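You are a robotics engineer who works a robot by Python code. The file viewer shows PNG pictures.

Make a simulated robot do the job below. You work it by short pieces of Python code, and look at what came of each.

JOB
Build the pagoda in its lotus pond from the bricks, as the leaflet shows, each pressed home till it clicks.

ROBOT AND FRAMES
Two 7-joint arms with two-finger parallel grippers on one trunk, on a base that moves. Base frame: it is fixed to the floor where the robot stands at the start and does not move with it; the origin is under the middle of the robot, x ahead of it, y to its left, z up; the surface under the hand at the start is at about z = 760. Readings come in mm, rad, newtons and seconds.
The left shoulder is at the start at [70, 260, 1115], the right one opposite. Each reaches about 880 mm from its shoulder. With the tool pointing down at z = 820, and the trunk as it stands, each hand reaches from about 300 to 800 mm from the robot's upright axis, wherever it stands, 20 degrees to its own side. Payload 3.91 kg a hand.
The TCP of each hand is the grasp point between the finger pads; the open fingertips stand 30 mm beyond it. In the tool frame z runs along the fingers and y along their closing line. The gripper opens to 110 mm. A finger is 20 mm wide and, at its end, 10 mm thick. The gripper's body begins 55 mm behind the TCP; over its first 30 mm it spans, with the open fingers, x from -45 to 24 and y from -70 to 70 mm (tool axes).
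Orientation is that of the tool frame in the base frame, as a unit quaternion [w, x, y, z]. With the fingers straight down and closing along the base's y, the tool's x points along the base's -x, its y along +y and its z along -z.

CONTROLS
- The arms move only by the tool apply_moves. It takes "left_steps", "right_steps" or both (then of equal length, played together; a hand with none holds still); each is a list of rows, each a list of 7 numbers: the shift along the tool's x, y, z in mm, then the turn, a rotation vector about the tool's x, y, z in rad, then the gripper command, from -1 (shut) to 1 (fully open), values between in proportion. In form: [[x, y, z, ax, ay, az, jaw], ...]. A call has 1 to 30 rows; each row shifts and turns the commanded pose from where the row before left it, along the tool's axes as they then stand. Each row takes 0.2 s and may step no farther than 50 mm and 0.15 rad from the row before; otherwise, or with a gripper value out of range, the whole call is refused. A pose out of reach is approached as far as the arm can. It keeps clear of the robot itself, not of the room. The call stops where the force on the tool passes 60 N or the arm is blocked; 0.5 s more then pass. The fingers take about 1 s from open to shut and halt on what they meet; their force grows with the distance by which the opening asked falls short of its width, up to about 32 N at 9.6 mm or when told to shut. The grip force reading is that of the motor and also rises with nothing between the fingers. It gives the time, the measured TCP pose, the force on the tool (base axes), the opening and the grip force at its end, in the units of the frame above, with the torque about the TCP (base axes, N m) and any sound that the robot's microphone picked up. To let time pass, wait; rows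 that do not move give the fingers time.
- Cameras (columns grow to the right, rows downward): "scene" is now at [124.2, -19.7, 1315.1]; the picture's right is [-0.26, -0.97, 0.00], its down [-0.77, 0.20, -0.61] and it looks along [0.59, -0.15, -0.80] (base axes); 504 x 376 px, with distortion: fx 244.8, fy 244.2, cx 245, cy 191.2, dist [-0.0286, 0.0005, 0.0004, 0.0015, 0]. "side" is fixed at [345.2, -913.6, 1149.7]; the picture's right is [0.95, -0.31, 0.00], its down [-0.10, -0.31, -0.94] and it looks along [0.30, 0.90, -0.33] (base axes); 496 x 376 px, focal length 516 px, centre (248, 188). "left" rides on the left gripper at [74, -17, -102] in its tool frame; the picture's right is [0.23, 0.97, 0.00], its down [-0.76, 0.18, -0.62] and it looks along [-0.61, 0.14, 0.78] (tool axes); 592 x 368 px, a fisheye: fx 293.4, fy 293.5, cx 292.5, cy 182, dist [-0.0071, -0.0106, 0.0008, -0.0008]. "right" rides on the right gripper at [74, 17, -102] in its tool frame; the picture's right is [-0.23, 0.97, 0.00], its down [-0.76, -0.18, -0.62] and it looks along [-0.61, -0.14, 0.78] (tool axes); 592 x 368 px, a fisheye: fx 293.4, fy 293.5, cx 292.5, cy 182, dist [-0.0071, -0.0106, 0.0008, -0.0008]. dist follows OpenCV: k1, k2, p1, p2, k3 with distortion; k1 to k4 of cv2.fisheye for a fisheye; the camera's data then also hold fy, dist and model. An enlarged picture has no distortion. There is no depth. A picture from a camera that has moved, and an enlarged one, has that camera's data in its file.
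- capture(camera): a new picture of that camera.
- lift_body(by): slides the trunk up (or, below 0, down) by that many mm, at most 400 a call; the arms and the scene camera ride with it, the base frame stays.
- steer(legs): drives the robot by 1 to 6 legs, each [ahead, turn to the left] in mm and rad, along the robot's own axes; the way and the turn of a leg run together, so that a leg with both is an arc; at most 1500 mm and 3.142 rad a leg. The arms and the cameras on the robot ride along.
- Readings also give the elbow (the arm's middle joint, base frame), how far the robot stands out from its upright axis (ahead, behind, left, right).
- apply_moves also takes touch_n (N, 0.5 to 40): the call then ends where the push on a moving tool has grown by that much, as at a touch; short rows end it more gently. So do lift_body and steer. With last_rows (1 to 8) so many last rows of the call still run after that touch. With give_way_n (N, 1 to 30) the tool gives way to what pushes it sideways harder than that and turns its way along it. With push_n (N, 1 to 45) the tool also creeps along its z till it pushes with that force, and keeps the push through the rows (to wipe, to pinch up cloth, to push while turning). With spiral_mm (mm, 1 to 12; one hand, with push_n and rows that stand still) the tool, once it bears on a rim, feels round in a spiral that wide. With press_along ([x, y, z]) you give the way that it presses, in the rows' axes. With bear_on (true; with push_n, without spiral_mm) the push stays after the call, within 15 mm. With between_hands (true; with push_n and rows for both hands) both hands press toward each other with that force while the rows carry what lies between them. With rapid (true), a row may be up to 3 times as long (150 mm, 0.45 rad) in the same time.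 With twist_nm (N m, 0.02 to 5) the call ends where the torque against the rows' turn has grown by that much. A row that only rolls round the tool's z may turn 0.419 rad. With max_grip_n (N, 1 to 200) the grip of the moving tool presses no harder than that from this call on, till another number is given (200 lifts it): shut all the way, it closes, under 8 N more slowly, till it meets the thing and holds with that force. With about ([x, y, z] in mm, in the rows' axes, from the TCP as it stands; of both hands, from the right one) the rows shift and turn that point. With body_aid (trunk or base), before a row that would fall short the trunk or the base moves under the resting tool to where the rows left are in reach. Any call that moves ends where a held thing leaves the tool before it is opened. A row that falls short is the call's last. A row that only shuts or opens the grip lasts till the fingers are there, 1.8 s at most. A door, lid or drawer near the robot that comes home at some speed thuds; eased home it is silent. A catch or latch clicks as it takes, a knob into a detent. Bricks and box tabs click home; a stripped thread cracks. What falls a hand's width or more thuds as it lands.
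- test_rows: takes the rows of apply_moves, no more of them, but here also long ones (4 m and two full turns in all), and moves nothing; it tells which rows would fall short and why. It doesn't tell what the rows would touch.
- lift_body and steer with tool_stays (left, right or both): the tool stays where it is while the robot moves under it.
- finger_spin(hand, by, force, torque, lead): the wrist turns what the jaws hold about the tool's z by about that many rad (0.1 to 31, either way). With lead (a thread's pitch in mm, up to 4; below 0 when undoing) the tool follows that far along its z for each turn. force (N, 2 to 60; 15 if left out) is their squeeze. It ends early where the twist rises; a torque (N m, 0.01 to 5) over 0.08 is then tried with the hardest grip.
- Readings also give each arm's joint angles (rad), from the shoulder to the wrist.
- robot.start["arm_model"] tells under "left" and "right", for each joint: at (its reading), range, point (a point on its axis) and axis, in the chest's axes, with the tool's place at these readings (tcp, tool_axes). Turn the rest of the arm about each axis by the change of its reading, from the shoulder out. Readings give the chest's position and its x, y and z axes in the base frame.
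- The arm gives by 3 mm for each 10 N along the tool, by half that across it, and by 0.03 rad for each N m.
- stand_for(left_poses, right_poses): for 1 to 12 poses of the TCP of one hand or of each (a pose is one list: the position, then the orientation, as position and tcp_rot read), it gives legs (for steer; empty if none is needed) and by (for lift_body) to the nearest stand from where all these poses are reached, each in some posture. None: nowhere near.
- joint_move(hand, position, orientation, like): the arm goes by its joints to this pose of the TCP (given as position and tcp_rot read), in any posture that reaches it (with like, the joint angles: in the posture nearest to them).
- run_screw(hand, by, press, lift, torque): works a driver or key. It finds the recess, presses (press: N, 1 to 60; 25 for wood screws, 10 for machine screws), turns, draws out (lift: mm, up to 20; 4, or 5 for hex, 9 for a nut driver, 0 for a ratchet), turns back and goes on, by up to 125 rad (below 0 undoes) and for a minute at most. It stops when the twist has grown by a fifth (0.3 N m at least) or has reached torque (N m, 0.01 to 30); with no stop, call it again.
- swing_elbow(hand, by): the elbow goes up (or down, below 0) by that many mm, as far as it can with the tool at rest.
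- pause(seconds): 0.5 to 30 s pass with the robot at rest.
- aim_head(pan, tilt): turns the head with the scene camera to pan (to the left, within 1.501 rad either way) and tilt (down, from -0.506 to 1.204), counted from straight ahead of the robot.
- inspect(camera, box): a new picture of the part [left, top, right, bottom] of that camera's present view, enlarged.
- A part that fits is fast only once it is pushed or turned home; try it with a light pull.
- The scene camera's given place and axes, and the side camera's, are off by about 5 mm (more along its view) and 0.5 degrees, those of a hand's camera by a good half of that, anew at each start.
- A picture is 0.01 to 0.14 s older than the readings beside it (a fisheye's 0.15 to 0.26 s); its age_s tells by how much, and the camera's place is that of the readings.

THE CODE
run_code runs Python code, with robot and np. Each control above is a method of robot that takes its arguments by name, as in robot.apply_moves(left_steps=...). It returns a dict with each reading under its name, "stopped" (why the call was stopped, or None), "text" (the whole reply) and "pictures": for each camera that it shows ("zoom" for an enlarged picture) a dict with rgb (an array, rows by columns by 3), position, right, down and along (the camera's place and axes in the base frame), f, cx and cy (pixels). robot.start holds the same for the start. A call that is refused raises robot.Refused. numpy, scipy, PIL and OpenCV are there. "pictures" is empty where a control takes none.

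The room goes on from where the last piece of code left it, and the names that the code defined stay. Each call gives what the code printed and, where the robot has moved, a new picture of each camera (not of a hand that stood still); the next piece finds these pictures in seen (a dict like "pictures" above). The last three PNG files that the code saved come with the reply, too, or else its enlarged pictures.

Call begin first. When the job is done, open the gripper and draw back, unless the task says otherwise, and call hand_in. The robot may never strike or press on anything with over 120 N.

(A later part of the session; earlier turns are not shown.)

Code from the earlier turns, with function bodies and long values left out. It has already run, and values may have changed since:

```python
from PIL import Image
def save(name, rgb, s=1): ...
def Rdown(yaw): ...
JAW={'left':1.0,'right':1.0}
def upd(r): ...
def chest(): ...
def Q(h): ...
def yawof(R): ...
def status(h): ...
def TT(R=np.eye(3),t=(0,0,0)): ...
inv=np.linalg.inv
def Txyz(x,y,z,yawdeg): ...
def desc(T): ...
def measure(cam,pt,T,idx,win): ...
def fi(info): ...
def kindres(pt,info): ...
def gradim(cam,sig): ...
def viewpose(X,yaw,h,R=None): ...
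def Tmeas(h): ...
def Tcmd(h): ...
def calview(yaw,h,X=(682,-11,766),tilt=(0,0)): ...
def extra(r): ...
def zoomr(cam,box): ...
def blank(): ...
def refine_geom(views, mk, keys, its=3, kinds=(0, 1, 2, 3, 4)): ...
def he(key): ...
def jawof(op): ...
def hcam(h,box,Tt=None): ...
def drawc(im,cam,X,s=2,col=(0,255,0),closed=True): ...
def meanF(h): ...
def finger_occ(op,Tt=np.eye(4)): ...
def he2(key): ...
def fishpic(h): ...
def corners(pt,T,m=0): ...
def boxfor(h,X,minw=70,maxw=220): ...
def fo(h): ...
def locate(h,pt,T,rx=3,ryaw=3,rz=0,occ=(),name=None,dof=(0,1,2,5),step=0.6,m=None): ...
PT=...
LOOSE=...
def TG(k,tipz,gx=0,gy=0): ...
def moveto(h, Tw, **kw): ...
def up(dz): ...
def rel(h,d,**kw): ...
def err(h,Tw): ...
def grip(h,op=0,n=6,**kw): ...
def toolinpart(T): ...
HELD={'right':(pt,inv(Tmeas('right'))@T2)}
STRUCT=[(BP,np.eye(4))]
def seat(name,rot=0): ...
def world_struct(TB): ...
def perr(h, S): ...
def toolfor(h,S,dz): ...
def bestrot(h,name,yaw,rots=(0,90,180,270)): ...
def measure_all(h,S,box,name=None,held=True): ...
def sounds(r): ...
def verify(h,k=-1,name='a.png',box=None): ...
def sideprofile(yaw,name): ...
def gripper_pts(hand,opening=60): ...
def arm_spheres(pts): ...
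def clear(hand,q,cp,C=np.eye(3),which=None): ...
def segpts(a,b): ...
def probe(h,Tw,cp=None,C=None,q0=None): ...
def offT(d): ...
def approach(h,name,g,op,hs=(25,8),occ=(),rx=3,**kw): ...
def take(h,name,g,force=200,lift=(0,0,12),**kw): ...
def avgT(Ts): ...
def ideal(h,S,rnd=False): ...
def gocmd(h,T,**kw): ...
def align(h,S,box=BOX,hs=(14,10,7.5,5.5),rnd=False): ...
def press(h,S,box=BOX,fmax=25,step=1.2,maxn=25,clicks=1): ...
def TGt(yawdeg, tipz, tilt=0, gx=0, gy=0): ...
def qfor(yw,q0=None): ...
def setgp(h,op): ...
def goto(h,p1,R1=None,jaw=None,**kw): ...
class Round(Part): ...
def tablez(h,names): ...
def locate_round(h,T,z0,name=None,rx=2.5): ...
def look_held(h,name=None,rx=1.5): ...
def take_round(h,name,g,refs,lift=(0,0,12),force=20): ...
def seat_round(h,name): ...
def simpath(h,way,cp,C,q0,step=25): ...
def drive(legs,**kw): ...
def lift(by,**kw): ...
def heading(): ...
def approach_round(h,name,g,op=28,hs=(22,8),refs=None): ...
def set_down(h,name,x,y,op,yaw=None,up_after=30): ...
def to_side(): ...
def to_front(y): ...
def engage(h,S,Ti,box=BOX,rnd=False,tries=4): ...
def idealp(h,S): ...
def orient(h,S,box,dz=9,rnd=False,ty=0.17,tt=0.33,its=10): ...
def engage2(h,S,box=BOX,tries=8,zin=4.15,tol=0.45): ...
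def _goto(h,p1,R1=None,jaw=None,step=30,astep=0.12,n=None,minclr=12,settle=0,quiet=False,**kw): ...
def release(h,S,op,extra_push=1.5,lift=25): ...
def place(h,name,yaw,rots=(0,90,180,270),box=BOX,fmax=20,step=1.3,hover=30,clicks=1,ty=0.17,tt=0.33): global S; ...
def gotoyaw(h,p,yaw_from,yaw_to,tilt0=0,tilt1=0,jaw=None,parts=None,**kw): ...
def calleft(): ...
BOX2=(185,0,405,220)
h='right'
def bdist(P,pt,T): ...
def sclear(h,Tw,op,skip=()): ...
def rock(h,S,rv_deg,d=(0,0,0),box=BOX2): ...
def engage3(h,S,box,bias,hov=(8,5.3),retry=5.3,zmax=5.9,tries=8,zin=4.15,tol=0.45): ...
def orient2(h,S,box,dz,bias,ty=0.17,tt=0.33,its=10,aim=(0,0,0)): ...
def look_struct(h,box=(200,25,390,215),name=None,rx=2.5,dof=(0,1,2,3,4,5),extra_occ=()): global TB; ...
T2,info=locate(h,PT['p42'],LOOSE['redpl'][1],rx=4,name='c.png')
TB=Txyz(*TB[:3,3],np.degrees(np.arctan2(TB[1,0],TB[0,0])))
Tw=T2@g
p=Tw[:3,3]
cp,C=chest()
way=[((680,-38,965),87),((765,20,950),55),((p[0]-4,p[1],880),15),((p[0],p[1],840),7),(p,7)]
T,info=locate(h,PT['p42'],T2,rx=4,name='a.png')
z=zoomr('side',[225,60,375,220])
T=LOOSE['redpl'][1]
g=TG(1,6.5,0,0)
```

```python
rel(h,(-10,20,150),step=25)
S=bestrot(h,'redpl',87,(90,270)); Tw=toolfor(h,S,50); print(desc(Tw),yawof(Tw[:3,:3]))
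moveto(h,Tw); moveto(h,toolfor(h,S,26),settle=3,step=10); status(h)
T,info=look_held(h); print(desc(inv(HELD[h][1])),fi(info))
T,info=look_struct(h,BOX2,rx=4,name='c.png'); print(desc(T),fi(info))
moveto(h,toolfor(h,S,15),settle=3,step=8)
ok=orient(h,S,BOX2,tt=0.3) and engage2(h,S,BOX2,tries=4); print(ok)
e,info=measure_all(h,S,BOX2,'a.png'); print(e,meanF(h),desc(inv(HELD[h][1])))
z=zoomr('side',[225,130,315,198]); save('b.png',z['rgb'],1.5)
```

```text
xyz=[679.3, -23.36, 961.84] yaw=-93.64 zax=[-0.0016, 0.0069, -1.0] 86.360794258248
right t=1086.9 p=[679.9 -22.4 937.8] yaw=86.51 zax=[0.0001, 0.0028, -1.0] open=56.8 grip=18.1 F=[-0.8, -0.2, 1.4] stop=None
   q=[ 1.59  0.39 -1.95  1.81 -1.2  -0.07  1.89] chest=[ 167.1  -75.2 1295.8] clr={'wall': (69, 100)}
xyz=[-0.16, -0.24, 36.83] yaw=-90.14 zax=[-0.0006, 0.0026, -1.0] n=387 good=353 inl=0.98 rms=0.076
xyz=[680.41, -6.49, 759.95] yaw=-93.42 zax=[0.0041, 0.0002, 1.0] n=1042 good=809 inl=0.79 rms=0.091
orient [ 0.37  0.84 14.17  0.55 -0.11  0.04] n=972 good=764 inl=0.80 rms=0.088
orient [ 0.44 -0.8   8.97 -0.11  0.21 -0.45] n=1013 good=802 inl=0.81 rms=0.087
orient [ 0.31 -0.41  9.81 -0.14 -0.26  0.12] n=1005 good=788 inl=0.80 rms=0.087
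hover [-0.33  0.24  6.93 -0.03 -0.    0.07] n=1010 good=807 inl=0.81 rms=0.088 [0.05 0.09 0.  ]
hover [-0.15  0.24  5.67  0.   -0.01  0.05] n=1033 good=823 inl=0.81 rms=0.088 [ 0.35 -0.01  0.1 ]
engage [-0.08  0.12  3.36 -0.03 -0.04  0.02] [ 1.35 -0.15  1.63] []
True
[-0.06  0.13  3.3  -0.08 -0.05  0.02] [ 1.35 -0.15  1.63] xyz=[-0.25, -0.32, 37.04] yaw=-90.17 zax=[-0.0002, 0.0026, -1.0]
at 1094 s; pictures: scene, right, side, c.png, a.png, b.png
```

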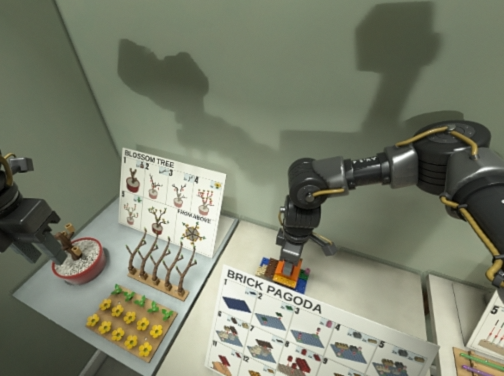

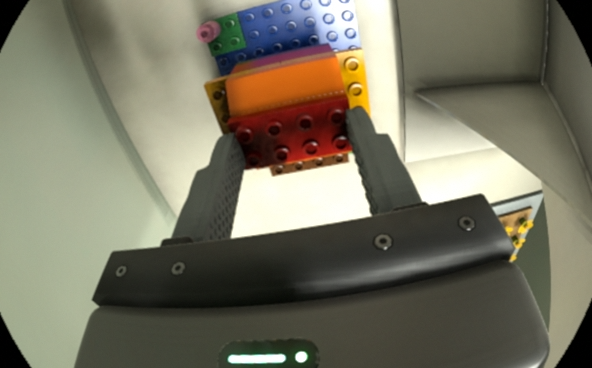

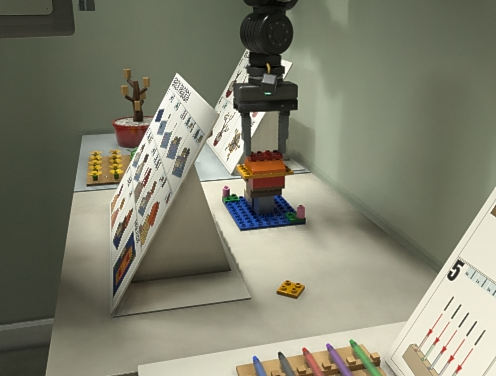

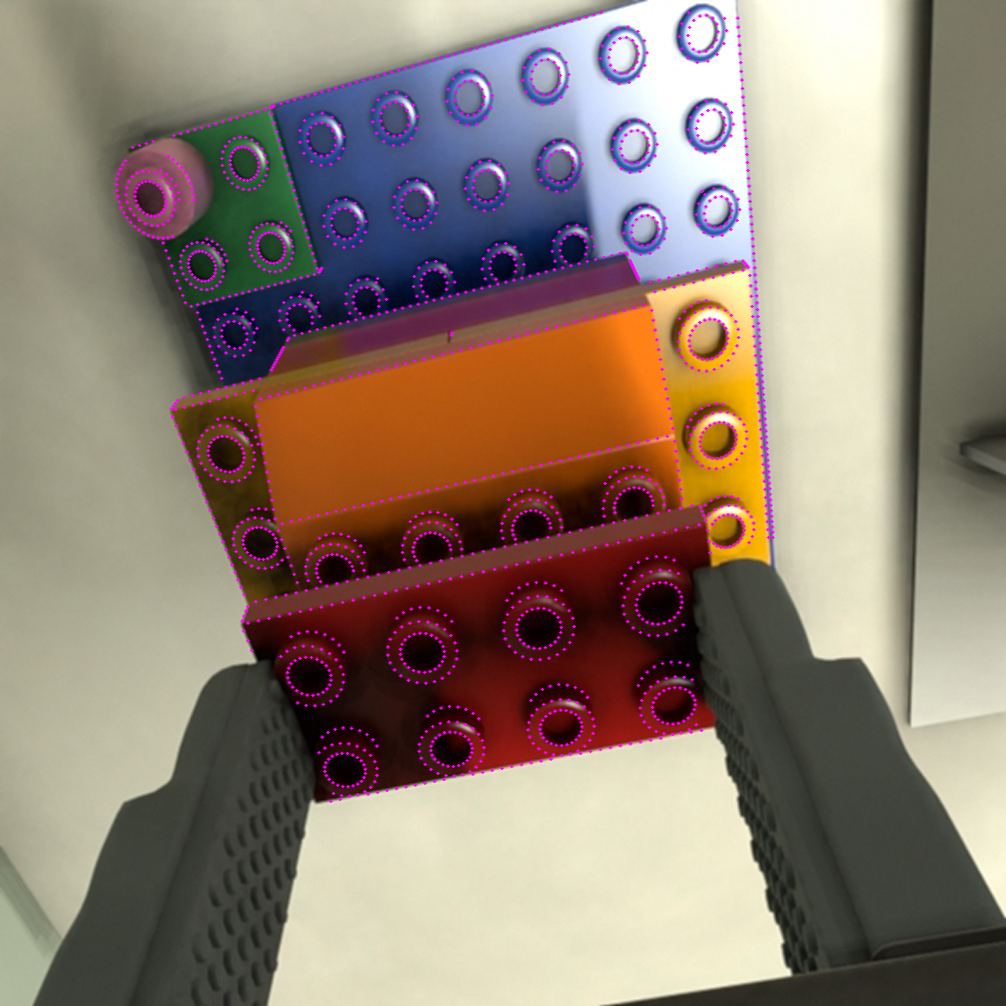

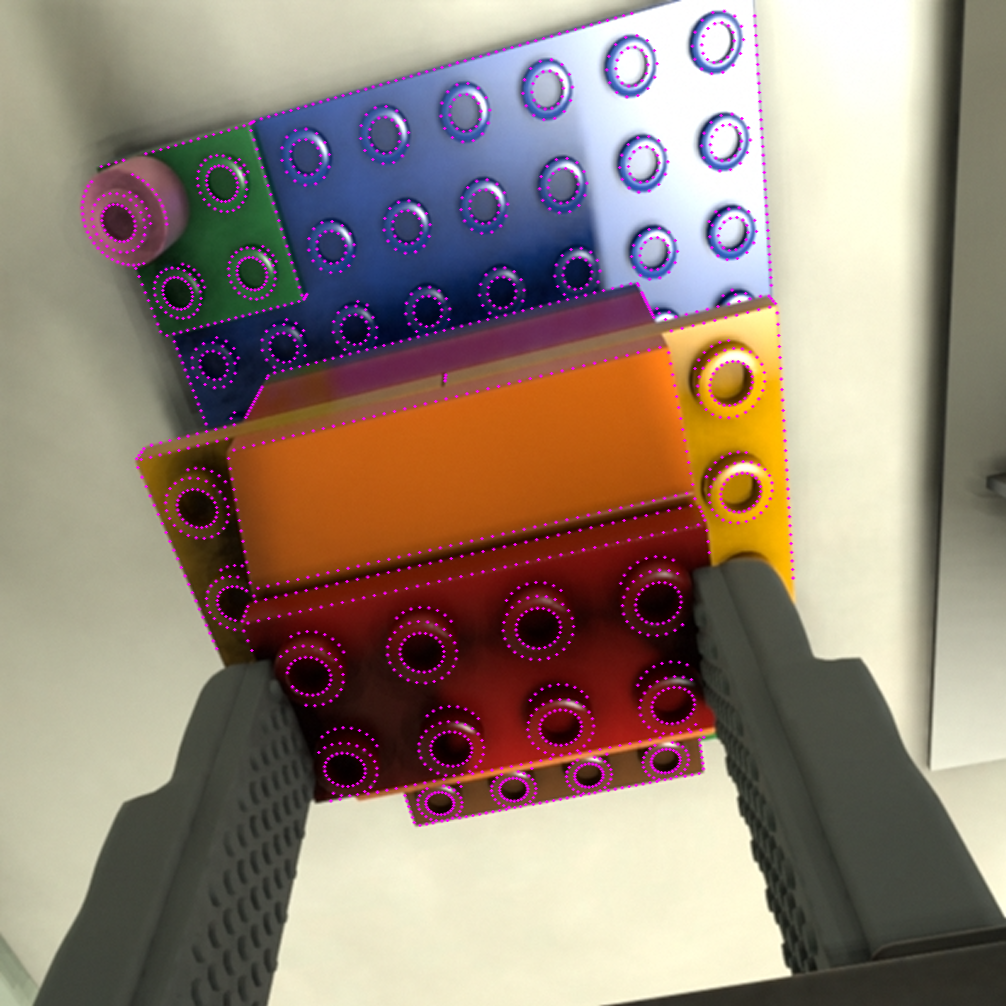

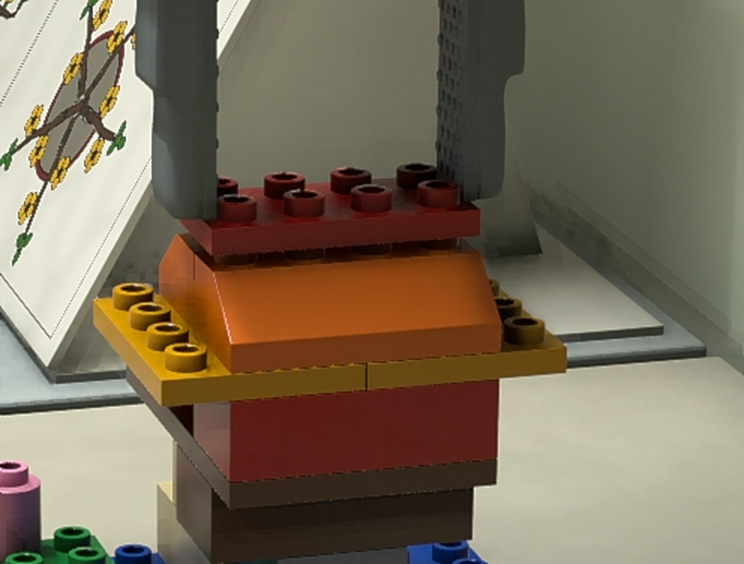

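```python
hd=press(h,S,BOX2,fmax=28,step=1.8); print(hd)
z=zoomr('side',[225,130,315,198]); save('b.png',z['rgb'],1.5)
```

```text
0 F [ 0.48 -0.32  5.48] tq [-0.02, -0.03, 0.03] e [-0.07  0.14  3.16 -0.06 -0.03  0.03] Hz 37.0 []
1 F [ 0.62 -1.17  9.97] tq [-0.01, -0.03, -0.01] e [-0.05  0.15  2.93 -0.09 -0.13  0.01] Hz 37.0 []
2 F [ 0.75 -1.61 14.41] tq [-0.05, -0.01, 0.02] e [-0.08  0.16  2.78 -0.08 -0.16  0.02] Hz 37.0 []
3 F [ 1.   -2.08 17.26] tq [-0.07, -0.01, -0.03] e [-0.07  0.17  2.63 -0.21 -0.14  0.  ] Hz 36.9 []
4 F [ 1.34 -1.96 16.53] tq [-0.04, -0.02, -0.01] e [-0.11  0.02  0.36 -0.44 -0.06  0.08] Hz 36.6 []
5 F [ 1.29 -2.25 19.58] tq [-0.09, -0.04, -0.02] e [-0.1   0.09  0.04 -0.23 -0.13  0.04] Hz 36.6 ['heard: click']
['heard: click']
at 1100 s; pictures: scene, right, side, b.png
```

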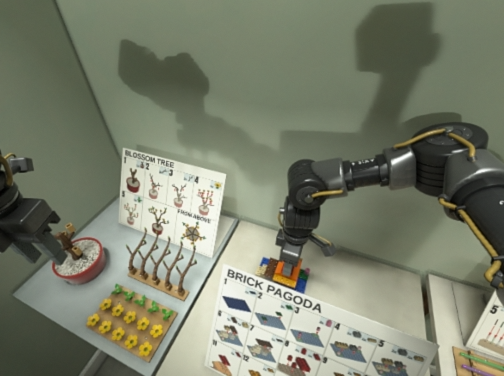

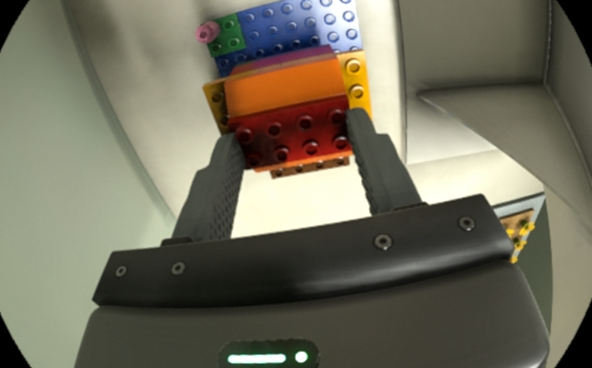

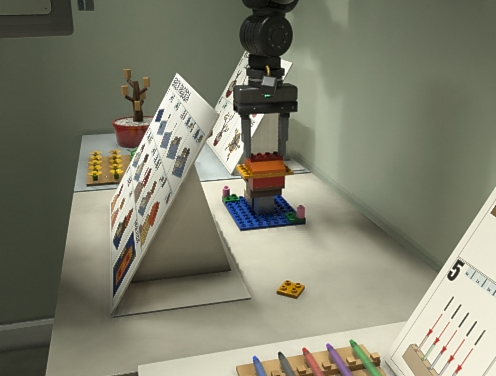

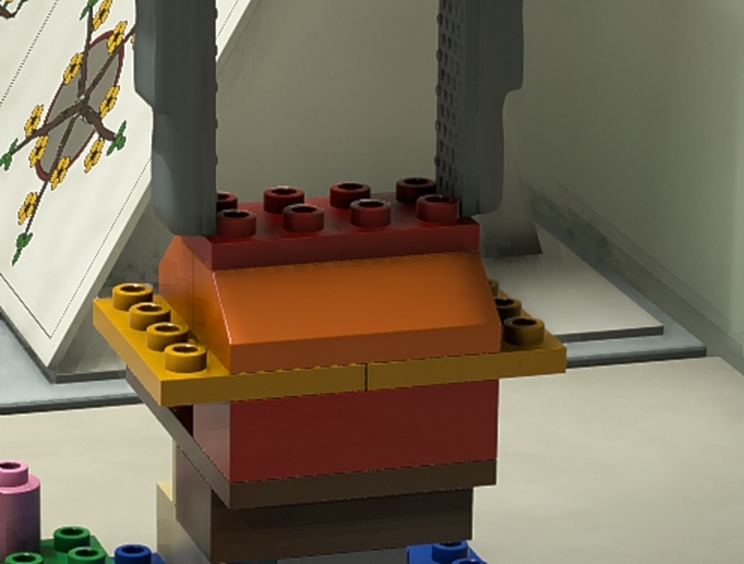

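```python
release(h,S,66,extra_push=2.5,lift=30); verify(h,name='b.png'); del LOOSE['redpl']
TB=Txyz(*TB[:3,3],np.degrees(np.arctan2(TB[1,0],TB[0,0])))
rel(h,(0,0,20),step=20)
goto(h,(680,-200,950),120,jaw=jawof(28))
T=LOOSE['yel22'][1]; g=TG(1,6.5)
for dz in (60,0):
    Tw=offT(dz)@T@g; setgp(h,28); print(Tw[:3,3].round(),yawof(Tw[:3,:3]),probe(h,Tw)[::2])
moveto(h,offT(80)@T@g); moveto(h,offT(35)@T@g,settle=3); status(h)
approach(h,'yel22',g,28,hs=(20,7),rx=4)
take(h,'yel22',g,force=18,lift=(0,0,14))
```

```text
extra [ 1.67 -3.31 26.29] []
unload [0.9  0.13 5.57] []
unload [-0.08 -0.25  0.66] []
opening 65.8 grip 0.1 F [ 0.13 -0.27  0.24] []
verify: struct xyz=[679.78, -8.24, 761.02] yaw=-93.46 zax=[0.0024, 0.0019, 1.0] n=1243 good=998 inl=0.81 rms=0.092 | part off [-0.06  0.   -0.11] [ 0.  -0.   0.1] n=388 good=347 inl=0.94 rms=0.065
[ 615. -306.  856.] 135.0427902220754 (True, {'leaf': (48, 67)})
[ 615. -306.  796.] 135.0427902220754 (True, {'leaf': (55, 96)})
right t=1112.8 p=[ 615.9 -307.8  830.1] yaw=135.08 zax=[-0.0041, -0.0048, -1.0] open=27.9 grip=0.1 F=[-0.9, 0.3, -0.1] stop=None
   q=[ 1.32  1.09 -2.16  2.11 -0.89 -0.48  0.52] chest=[ 167.6  -75.8 1300.1] clr={'leaf': (47, 79)}
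yel22 xyz=[615.42, -306.51, 760.15] yaw=45.26 zax=[0.0, 0.0, 1.0] n=214 good=201 inl=0.95 rms=0.067 err [ 2.22  0.39  0.05 -0.47  0.07  0.08]
yel22 xyz=[616.04, -306.57, 760.07] yaw=45.02 zax=[0.0, 0.0, 1.0] n=199 good=182 inl=0.92 rms=0.082 err [ 0.34 -0.37  0.17  0.38 -0.28 -0.05]
F [ 0.14 -0.47 -0.06]
before xyz=[0.53, 0.42, 37.02] yaw=-90.07 zax=[0.0015, -0.0037, -1.0] n=194 good=178 inl=0.95 rms=0.092
opening 24.7 grip 16.4 F [ 0.11 -0.21  0.34] []
after xyz=[-0.26, 0.4, 36.96] yaw=-90.07 zax=[0.0015, -0.0037, -1.0] n=178 good=162 inl=0.94 rms=0.094
held xyz=[-0.32, 0.22, 37.03] yaw=-90.09 zax=[0.0019, 0.0011, -1.0] n=177 good=159 inl=0.93 rms=0.095 24.7
right t=1119.2 p=[ 616.4 -306.6  811.2] yaw=135.08 zax=[0.0037, -0.0015, -1.0] open=24.7 grip=15.6 F=[-0.1, -0.1, 0.7] stop=None
   q=[ 1.26  1.07 -2.15  2.06 -0.84 -0.5   0.48] chest=[ 167.4  -75.7 1300.1] clr={'leaf': (50, 89)}
at 1119 s; pictures: scene, right, side, b.png, a.png
```

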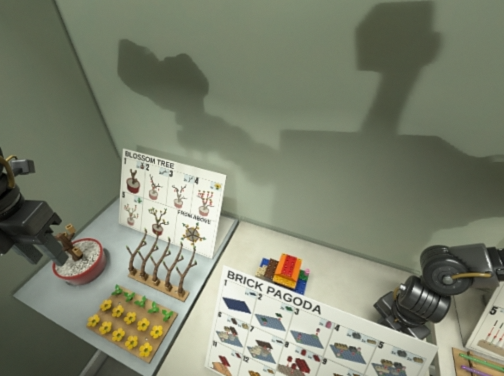

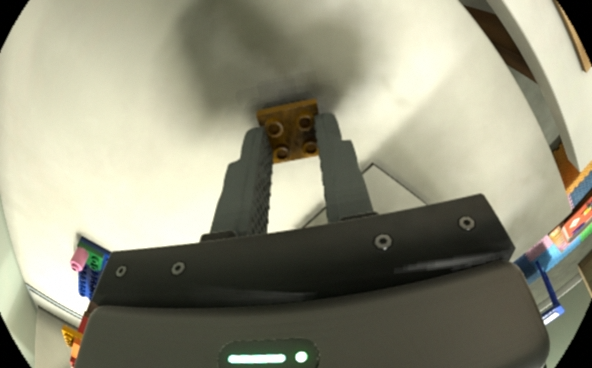

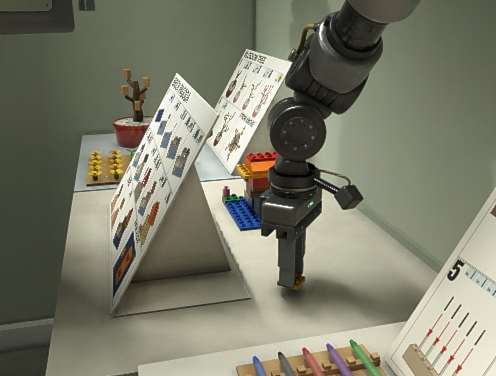

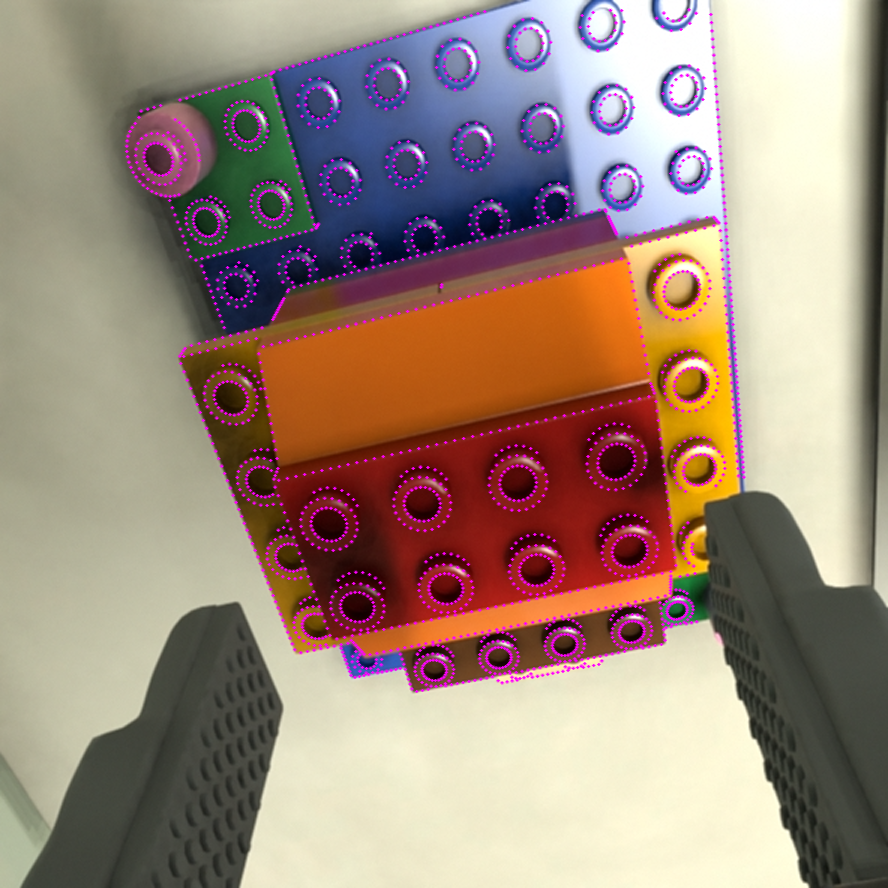

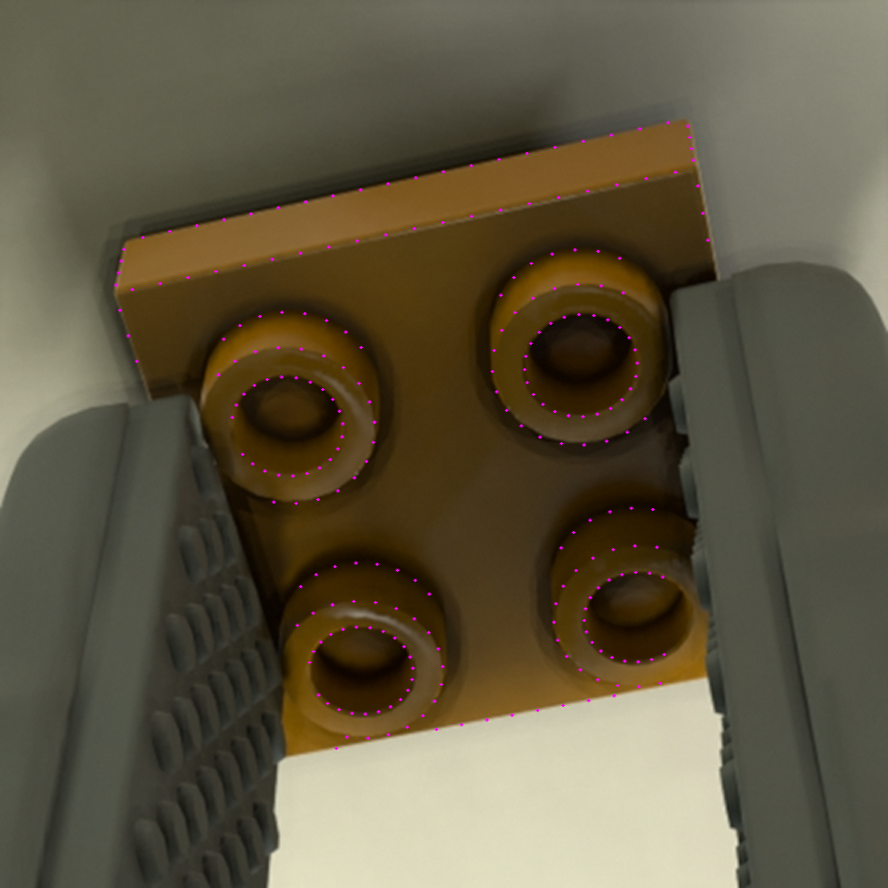

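```python
rel(h,(25,0,40),step=15)
goto(h,(680,-200,965),160)
S=bestrot(h,'yel22',177); Tw=toolfor(h,S,50); print(desc(Tw),yawof(Tw[:3,:3]))
moveto(h,Tw); moveto(h,toolfor(h,S,26),settle=3,step=10); status(h)
T,info=look_held(h); print(desc(inv(HELD[h][1])),fi(info))
T,info=look_struct(h,BOX2,rx=4); print(desc(T),fi(info))
moveto(h,toolfor(h,S,15),settle=3,step=8)
ok=orient(h,S,BOX2,ty=0.3,tt=0.33) and engage2(h,S,BOX2,tries=4); print(ok)
e,info=measure_all(h,S,BOX2,'a.png'); print(e,meanF(h),desc(inv(HELD[h][1])))
z=zoomr('side',[225,125,315,193]); save('b.png',z['rgb'],1.5)
```

```text
xyz=[679.02, -24.07, 968.86] yaw=-3.59 zax=[-0.001, 0.002, -1.0] 176.4060804801449
right t=1125.9 p=[679.7 -23.8 943.4] yaw=176.45 zax=[-0.0079, 0.0042, -1.0] open=24.7 grip=15.3 F=[-0.5, -0.8, -0.2] stop=None
   q=[ 1.6   0.39 -1.94  1.81 -1.21 -0.05  0.32] chest=[ 166.3  -76.5 1295.7] clr={'wall': (69, 87)}
xyz=[-0.28, 0.25, 37.12] yaw=-90.15 zax=[0.0024, -0.0006, -1.0] n=179 good=173 inl=0.97 rms=0.081
xyz=[679.54, -5.92, 759.13] yaw=-93.30 zax=[0.0009, -0.0008, 1.0] n=1720 good=1312 inl=0.78 rms=0.091
orient [ 0.24 -0.19 15.64 -0.19  0.29  0.37] n=1662 good=1299 inl=0.80 rms=0.090
orient [ 0.32  0.18  8.44  0.05 -0.12 -0.1 ] n=1655 good=1327 inl=0.82 rms=0.092
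hover [-0.33 -0.3   7.5   0.02 -0.06 -0.11] n=1657 good=1317 inl=0.81 rms=0.091 [-0.12  0.01  0.06]
hover [-0.28 -0.1   5.99  0.09 -0.04 -0.1 ] n=1646 good=1325 inl=0.82 rms=0.095 [-0.16 -0.06  0.04]
engage [-0.46  0.76  4.47 -0.08  0.03 -0.09] [-0.19 -0.2   2.81] []
engage [-0.02  0.1   2.92  0.11  0.09 -0.03] [-0.39 -0.11  0.68] []
True
[-0.03  0.1   2.93  0.13  0.14  0.01] [-0.39 -0.11  0.68] xyz=[-0.42, 0.28, 37.07] yaw=-90.18 zax=[0.007, -0.0016, -1.0]
at 1134 s; pictures: scene, right, side, a.png, b.png
```

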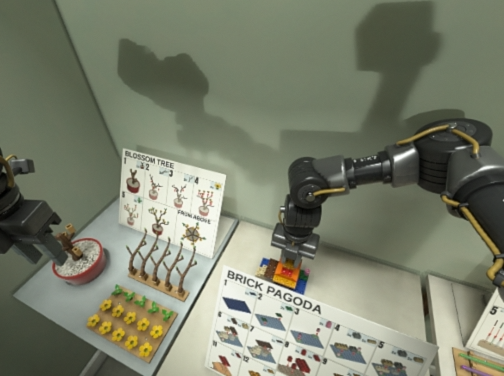

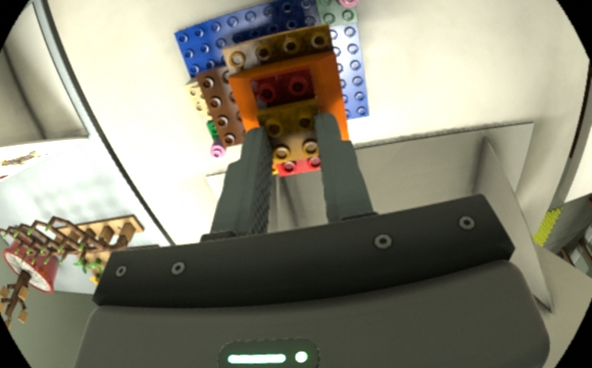

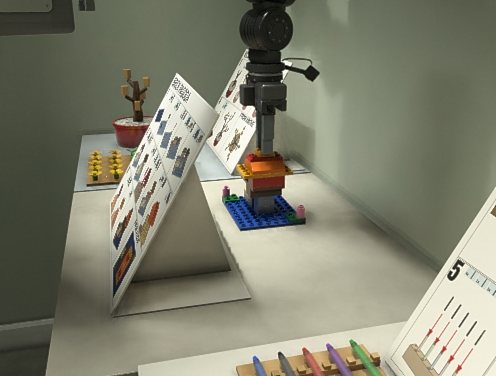

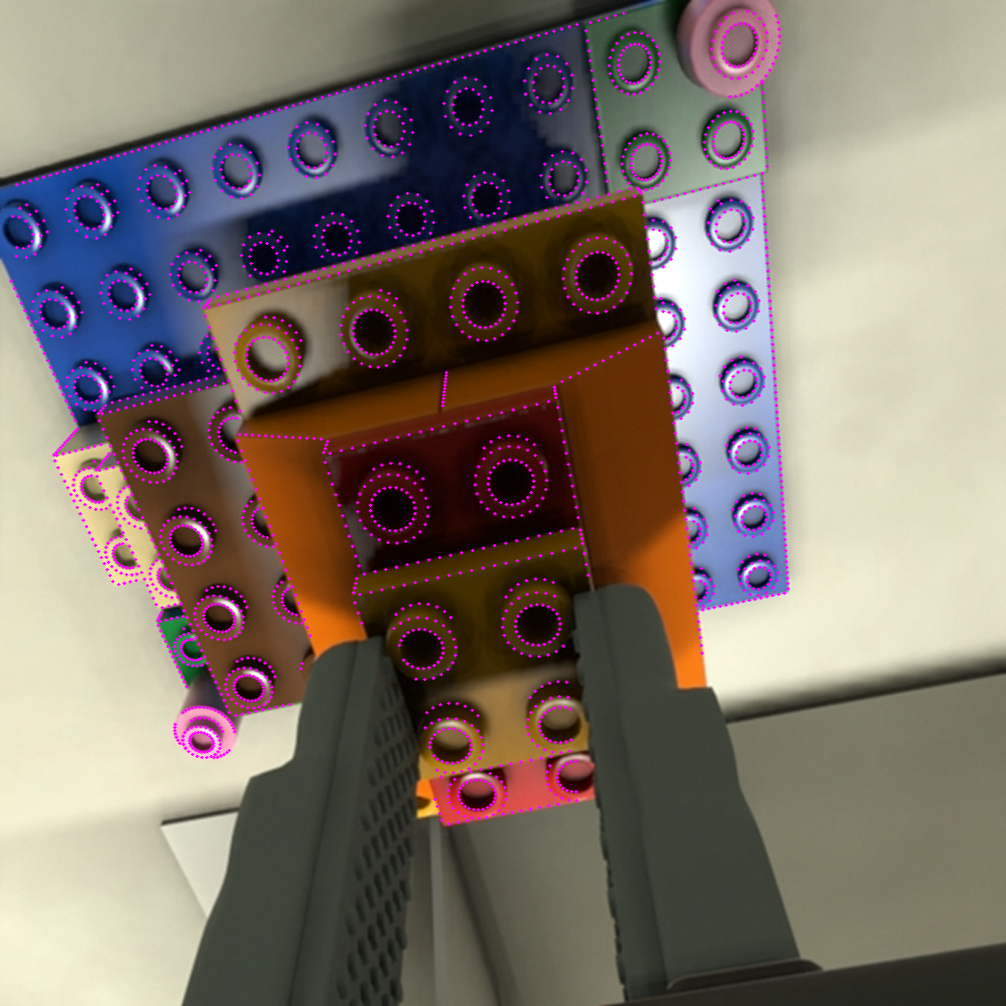

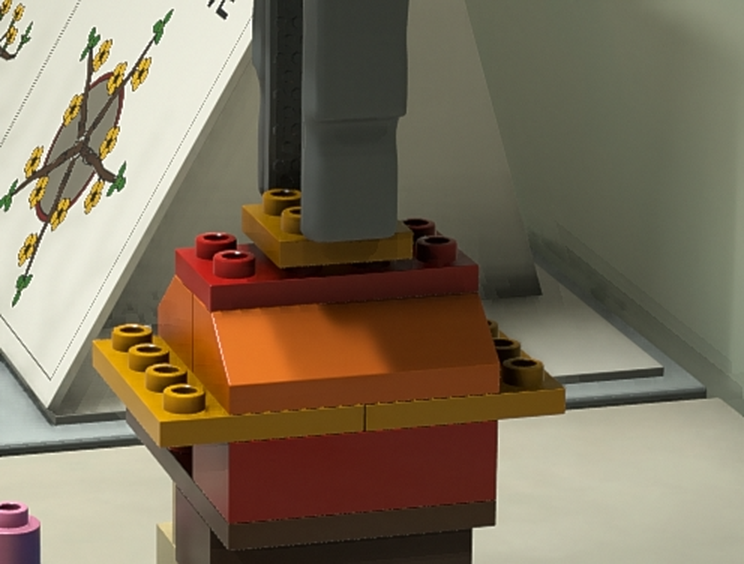

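```python
hd=press(h,S,BOX2,fmax=17,step=1.3); print(hd)
if hd:
    release(h,S,34,extra_push=1.5,lift=35); verify(h,name='a.png'); del LOOSE['yel22']
z=zoomr('side',[205,135,325,235]); save('b.png',z['rgb'],2)
```

```text
0 F [-0.18 -0.8   2.44] tq [-0.04, 0.0, -0.02] e [-0.04  0.11  2.91  0.15  0.17  0.  ] Hz 37.1 []
1 F [-0.1  -1.12  7.45] tq [-0.07, 0.01, -0.02] e [-0.03  0.12  2.88  0.1   0.18  0.02] Hz 37.1 []
2 F [-0.27 -1.84  9.72] tq [0.0, 0.01, 0.01] e [-0.02  0.11  2.87  0.06  0.17  0.01] Hz 37.1 []
3 F [-0.24 -1.66  9.99] tq [-0.08, 0.01, 0.05] e [-0.02  0.09  2.06  0.06  0.2   0.03] Hz 37.1 []
4 F [-0.38 -1.37 10.04] tq [-0.05, 0.0, -0.03] e [-0.    0.14  0.12  0.06  0.3  -0.02] Hz 37.1 ['heard: click']
['heard: click']
extra [-0.35 -1.71 11.96] []
unload [ 1.42 -0.22  4.8 ] []
unload [ 0.12 -0.23  2.53] []
opening 33.8 grip 0.1 F [ 0.13 -0.33  0.29] []
verify: struct xyz=[680.08, -6.05, 759.9] yaw=-93.47 zax=[-0.0005, 0.0004, 1.0] n=1261 good=1037 inl=0.84 rms=0.107 | part off [0.18 0.01 0.12] [-0.  -0.  -0.1] n=214 good=180 inl=0.89 rms=0.084
at 1146 s; pictures: scene, right, side, a.png, b.png
```

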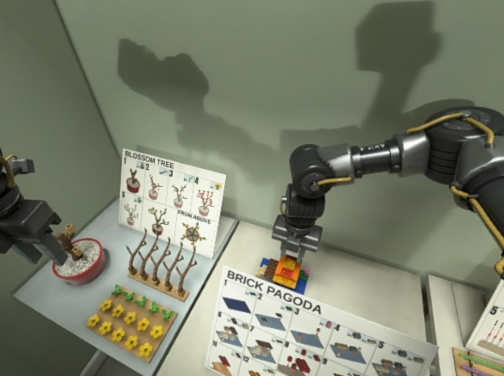

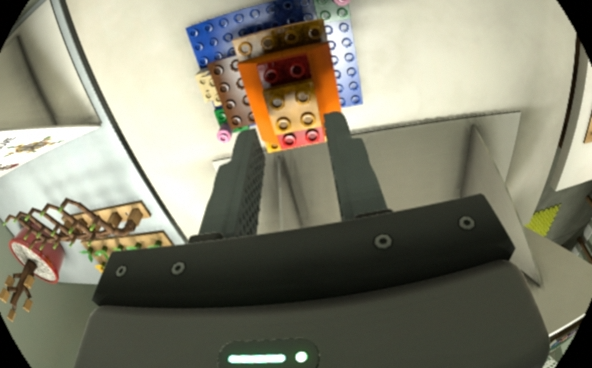

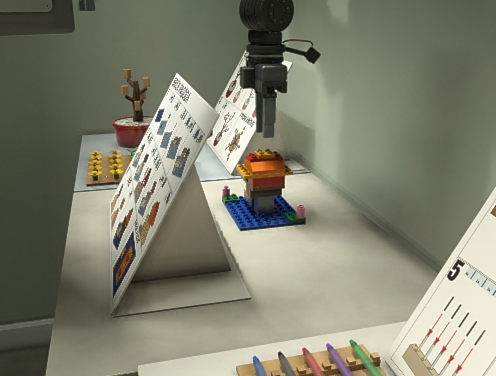

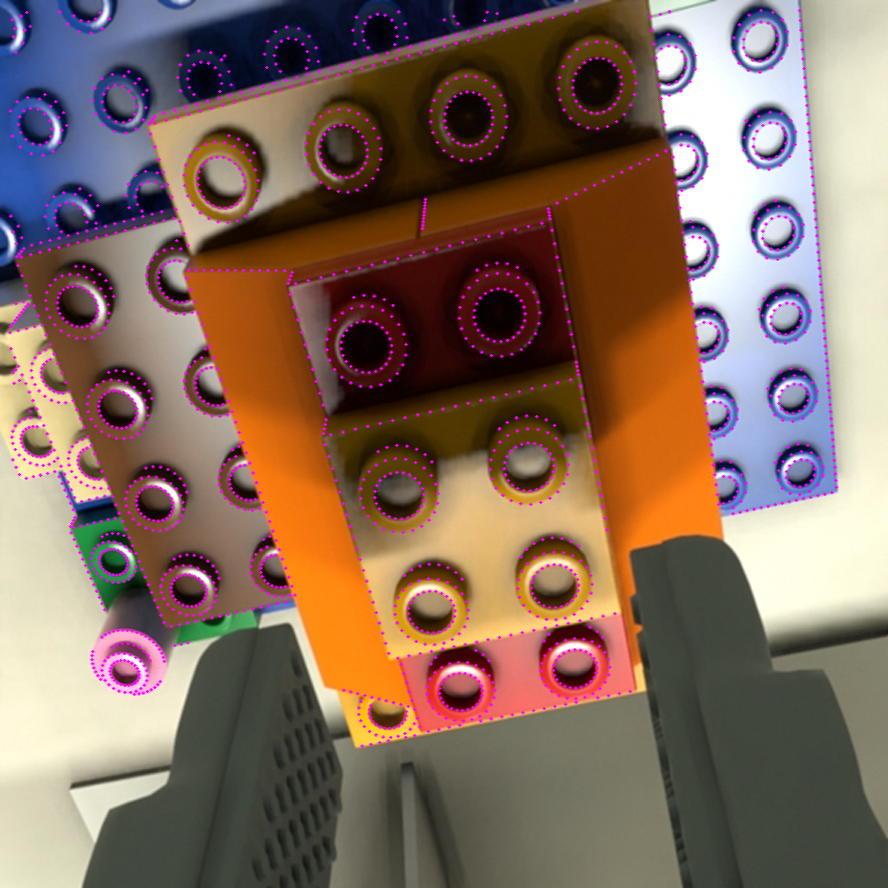

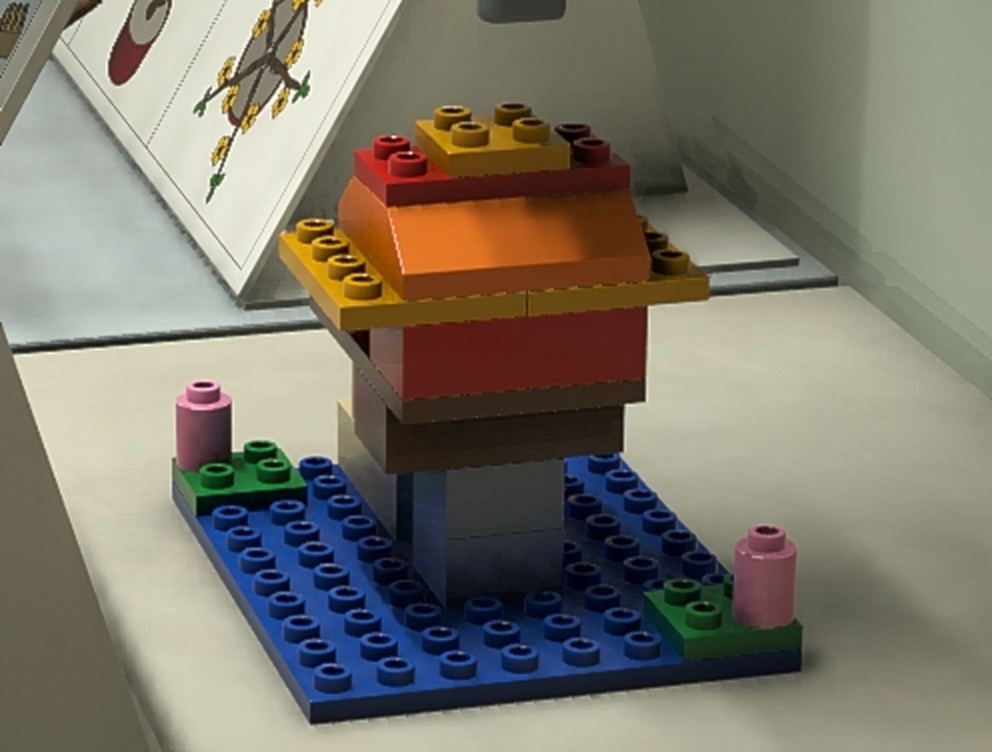

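```python
TB=Txyz(*TB[:3,3],np.degrees(np.arctan2(TB[1,0],TB[0,0])))
def snap(name,model=False):
    P=np.vstack([corners(pt,TB@s,4) for pt,s in STRUCT]); box=boxfor(h,P)
    z=zoomr('right',box); save(name,z['rgb'],1.5); return box
goto(h,(680,-20,1010),177,jaw=jawof(100),settle=3)
goto(h,(665,-20,1010),177,settle=3); print(snap('a.png'))
gotoyaw(h,(690,60,1000),177,290)
goto(h,(690,75,940),290,settle=3); status(h); print(sclear(h,Tmeas(h),100)); print(snap('b.png'))
im=Image.open('pics/011_zoom.png').convert('RGB'); save('c.png',np.array(im),1.6)
```

```text
[np.float64(192.07999656619614), np.float64(0.0), np.float64(356.0159738892848), np.float64(163.93597732308865)]
right t=1155.0 p=[692.4  72.3 936.9] yaw=-70.21 zax=[-0.0012, -0.0016, -1.0] open=99.8 grip=0.0 F=[-1.1, 0.0, -0.7] stop=None
   q=[ 1.71  0.08 -2.2   1.51 -0.96  0.18 -1.62] chest=[ 167.7  -76.3 1293.3] clr={}
{'struct': 43.8, 'table': 146.8}
[np.float64(178.10169077672862), np.float64(47.26148659577362), np.float64(382.27487670303304), np.float64(251.43467252207805)]
at 1155 s; pictures: scene, right, side, a.png, b.png, c.png
```

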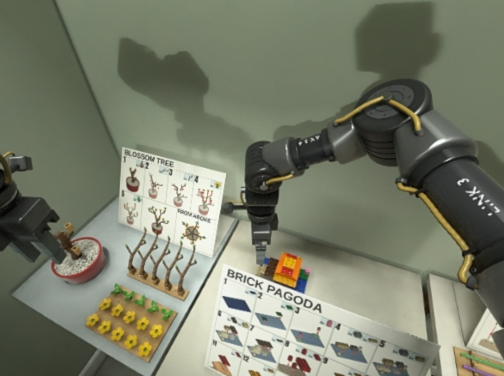

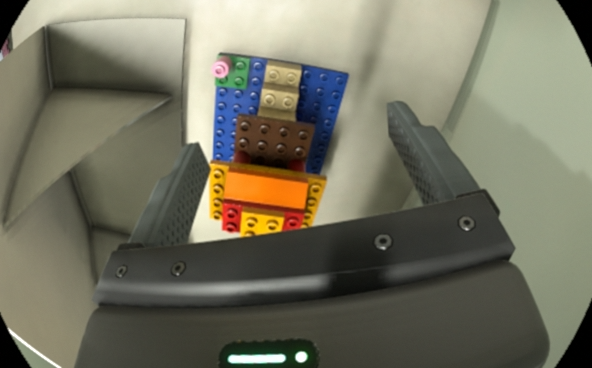

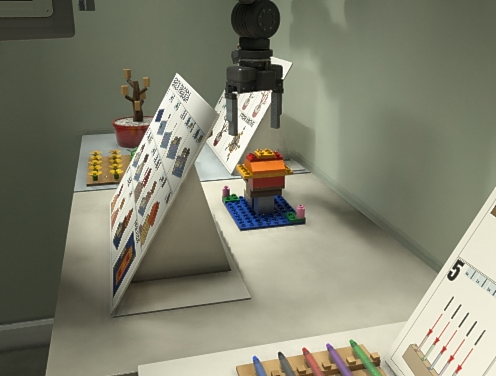

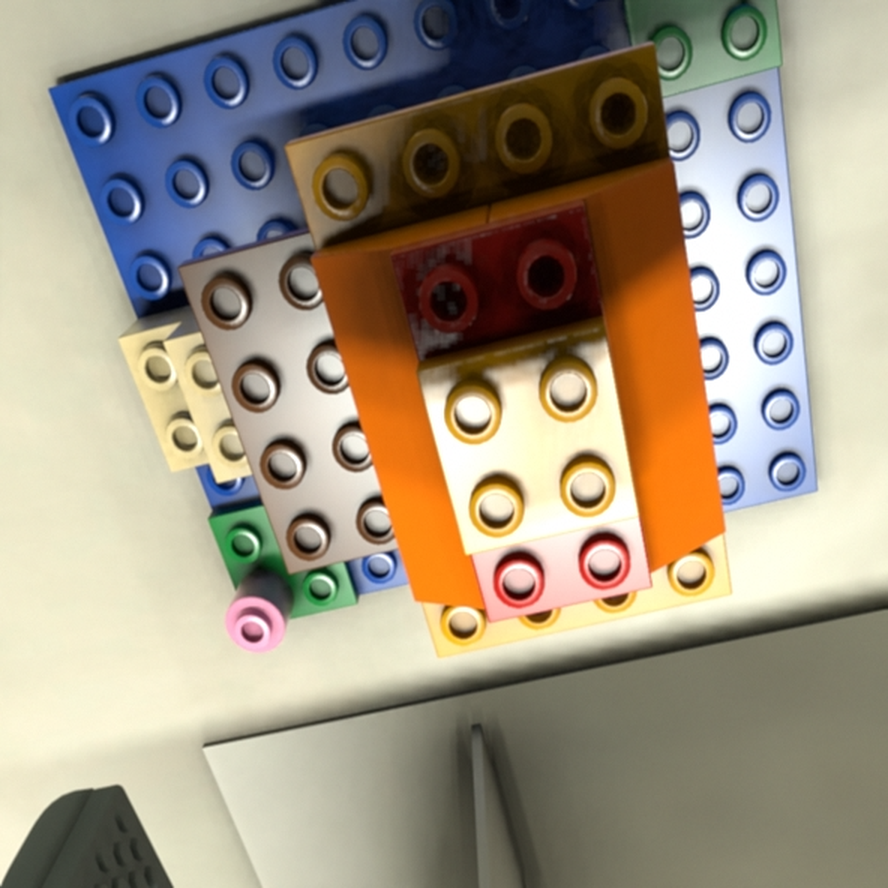

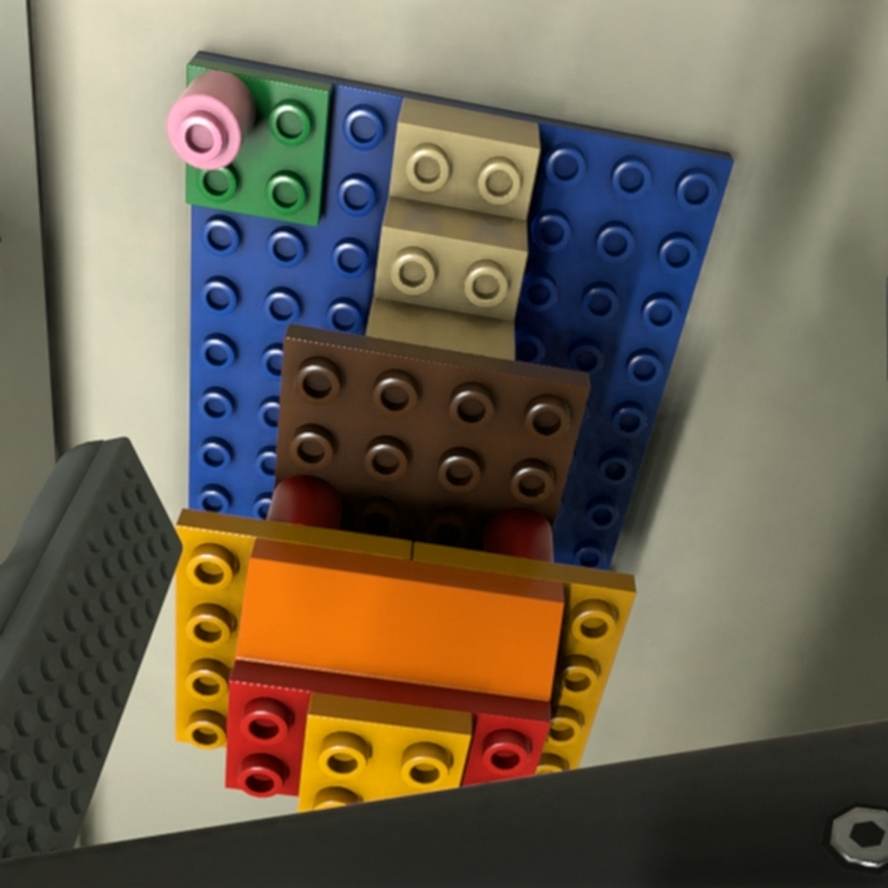

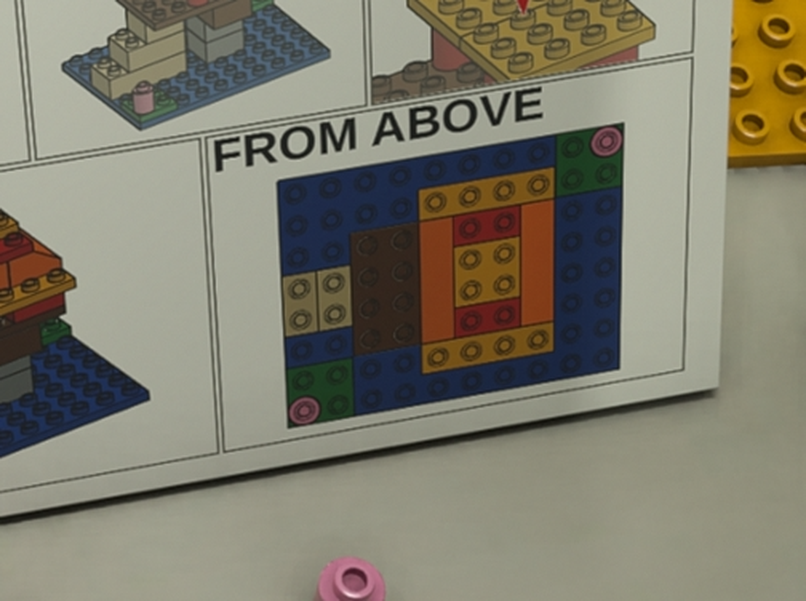

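```python
goto(h,(690,60,1010),270)
gotoyaw(h,(690,-120,1040),270,150)
goto(h,(670,-300,1050),120,jaw=1.0,settle=3); status(h)
r=upd(robot.apply_moves(left_steps=[[0,0,0,0,0,0,1.0]]*5)); JAW['left']=1.0; status('left')
r=robot.pause(seconds=2); print(r['text'][-400:])
z=zoomr('side',[205,135,325,235]); save('a.png',z['rgb'],2)
s0=np.array(Image.open('pics/000_side.png').convert('RGB')); s1=robot.capture(camera='side')['pictures']['side']['rgb']
save('b.png',np.hstack([s0,s1]),1.6)
print(LOOSE, len(STRUCT))
```

```text
right t=1163.0 p=[ 669.7 -301.4 1048.2] yaw=119.59 zax=[-0.001, -0.0017, -1.0] open=109.8 grip=0.0 F=[0.1, -0.6, 0.0] stop=None
   q=[ 2.05  1.19 -2.1   2.33 -1.39  0.07  1.02] chest=[ 167.5  -73.9 1291. ] clr={}
left t=1165.0 p=[ 395.6  372.2 1168.6] yaw=-164.83 zax=[-0.0022, 0.0017, -1.0] open=109.5 grip=0.1 F=[-0.1, 0.8, -0.4] stop=None
   q=[ 2.37  0.82 -2.1   2.33 -1.28  0.43 -0.3 ] chest=[ 167.5  -76.7 1291.1] clr={}
e: 0.1
right_joint angles: [2.047, 1.187, -2.1, 2.334, -1.393, 0.068, 1.018]
right_elbow: [622.4, -527.8, 1356.2]
trunk travel left (down, up): [-805.0, 135.0]
robot x, y, heading: [166.9, -72.4, 0.428]
stands out: [496.0, 284.0, 596.0, 676.0]
chest position: [167.5, -76.7, 1291.1]
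chest axes: [[0.9093, 0.4162, -0.0001], [-0.4162, 0.9093, 0.0001], [0.0001, 0.0, 1.0]]
head pan, tilt: [-0.098, 0.75]
{} 21
at 1167 s; pictures: scene, right, left, side, a.png, b.png
```

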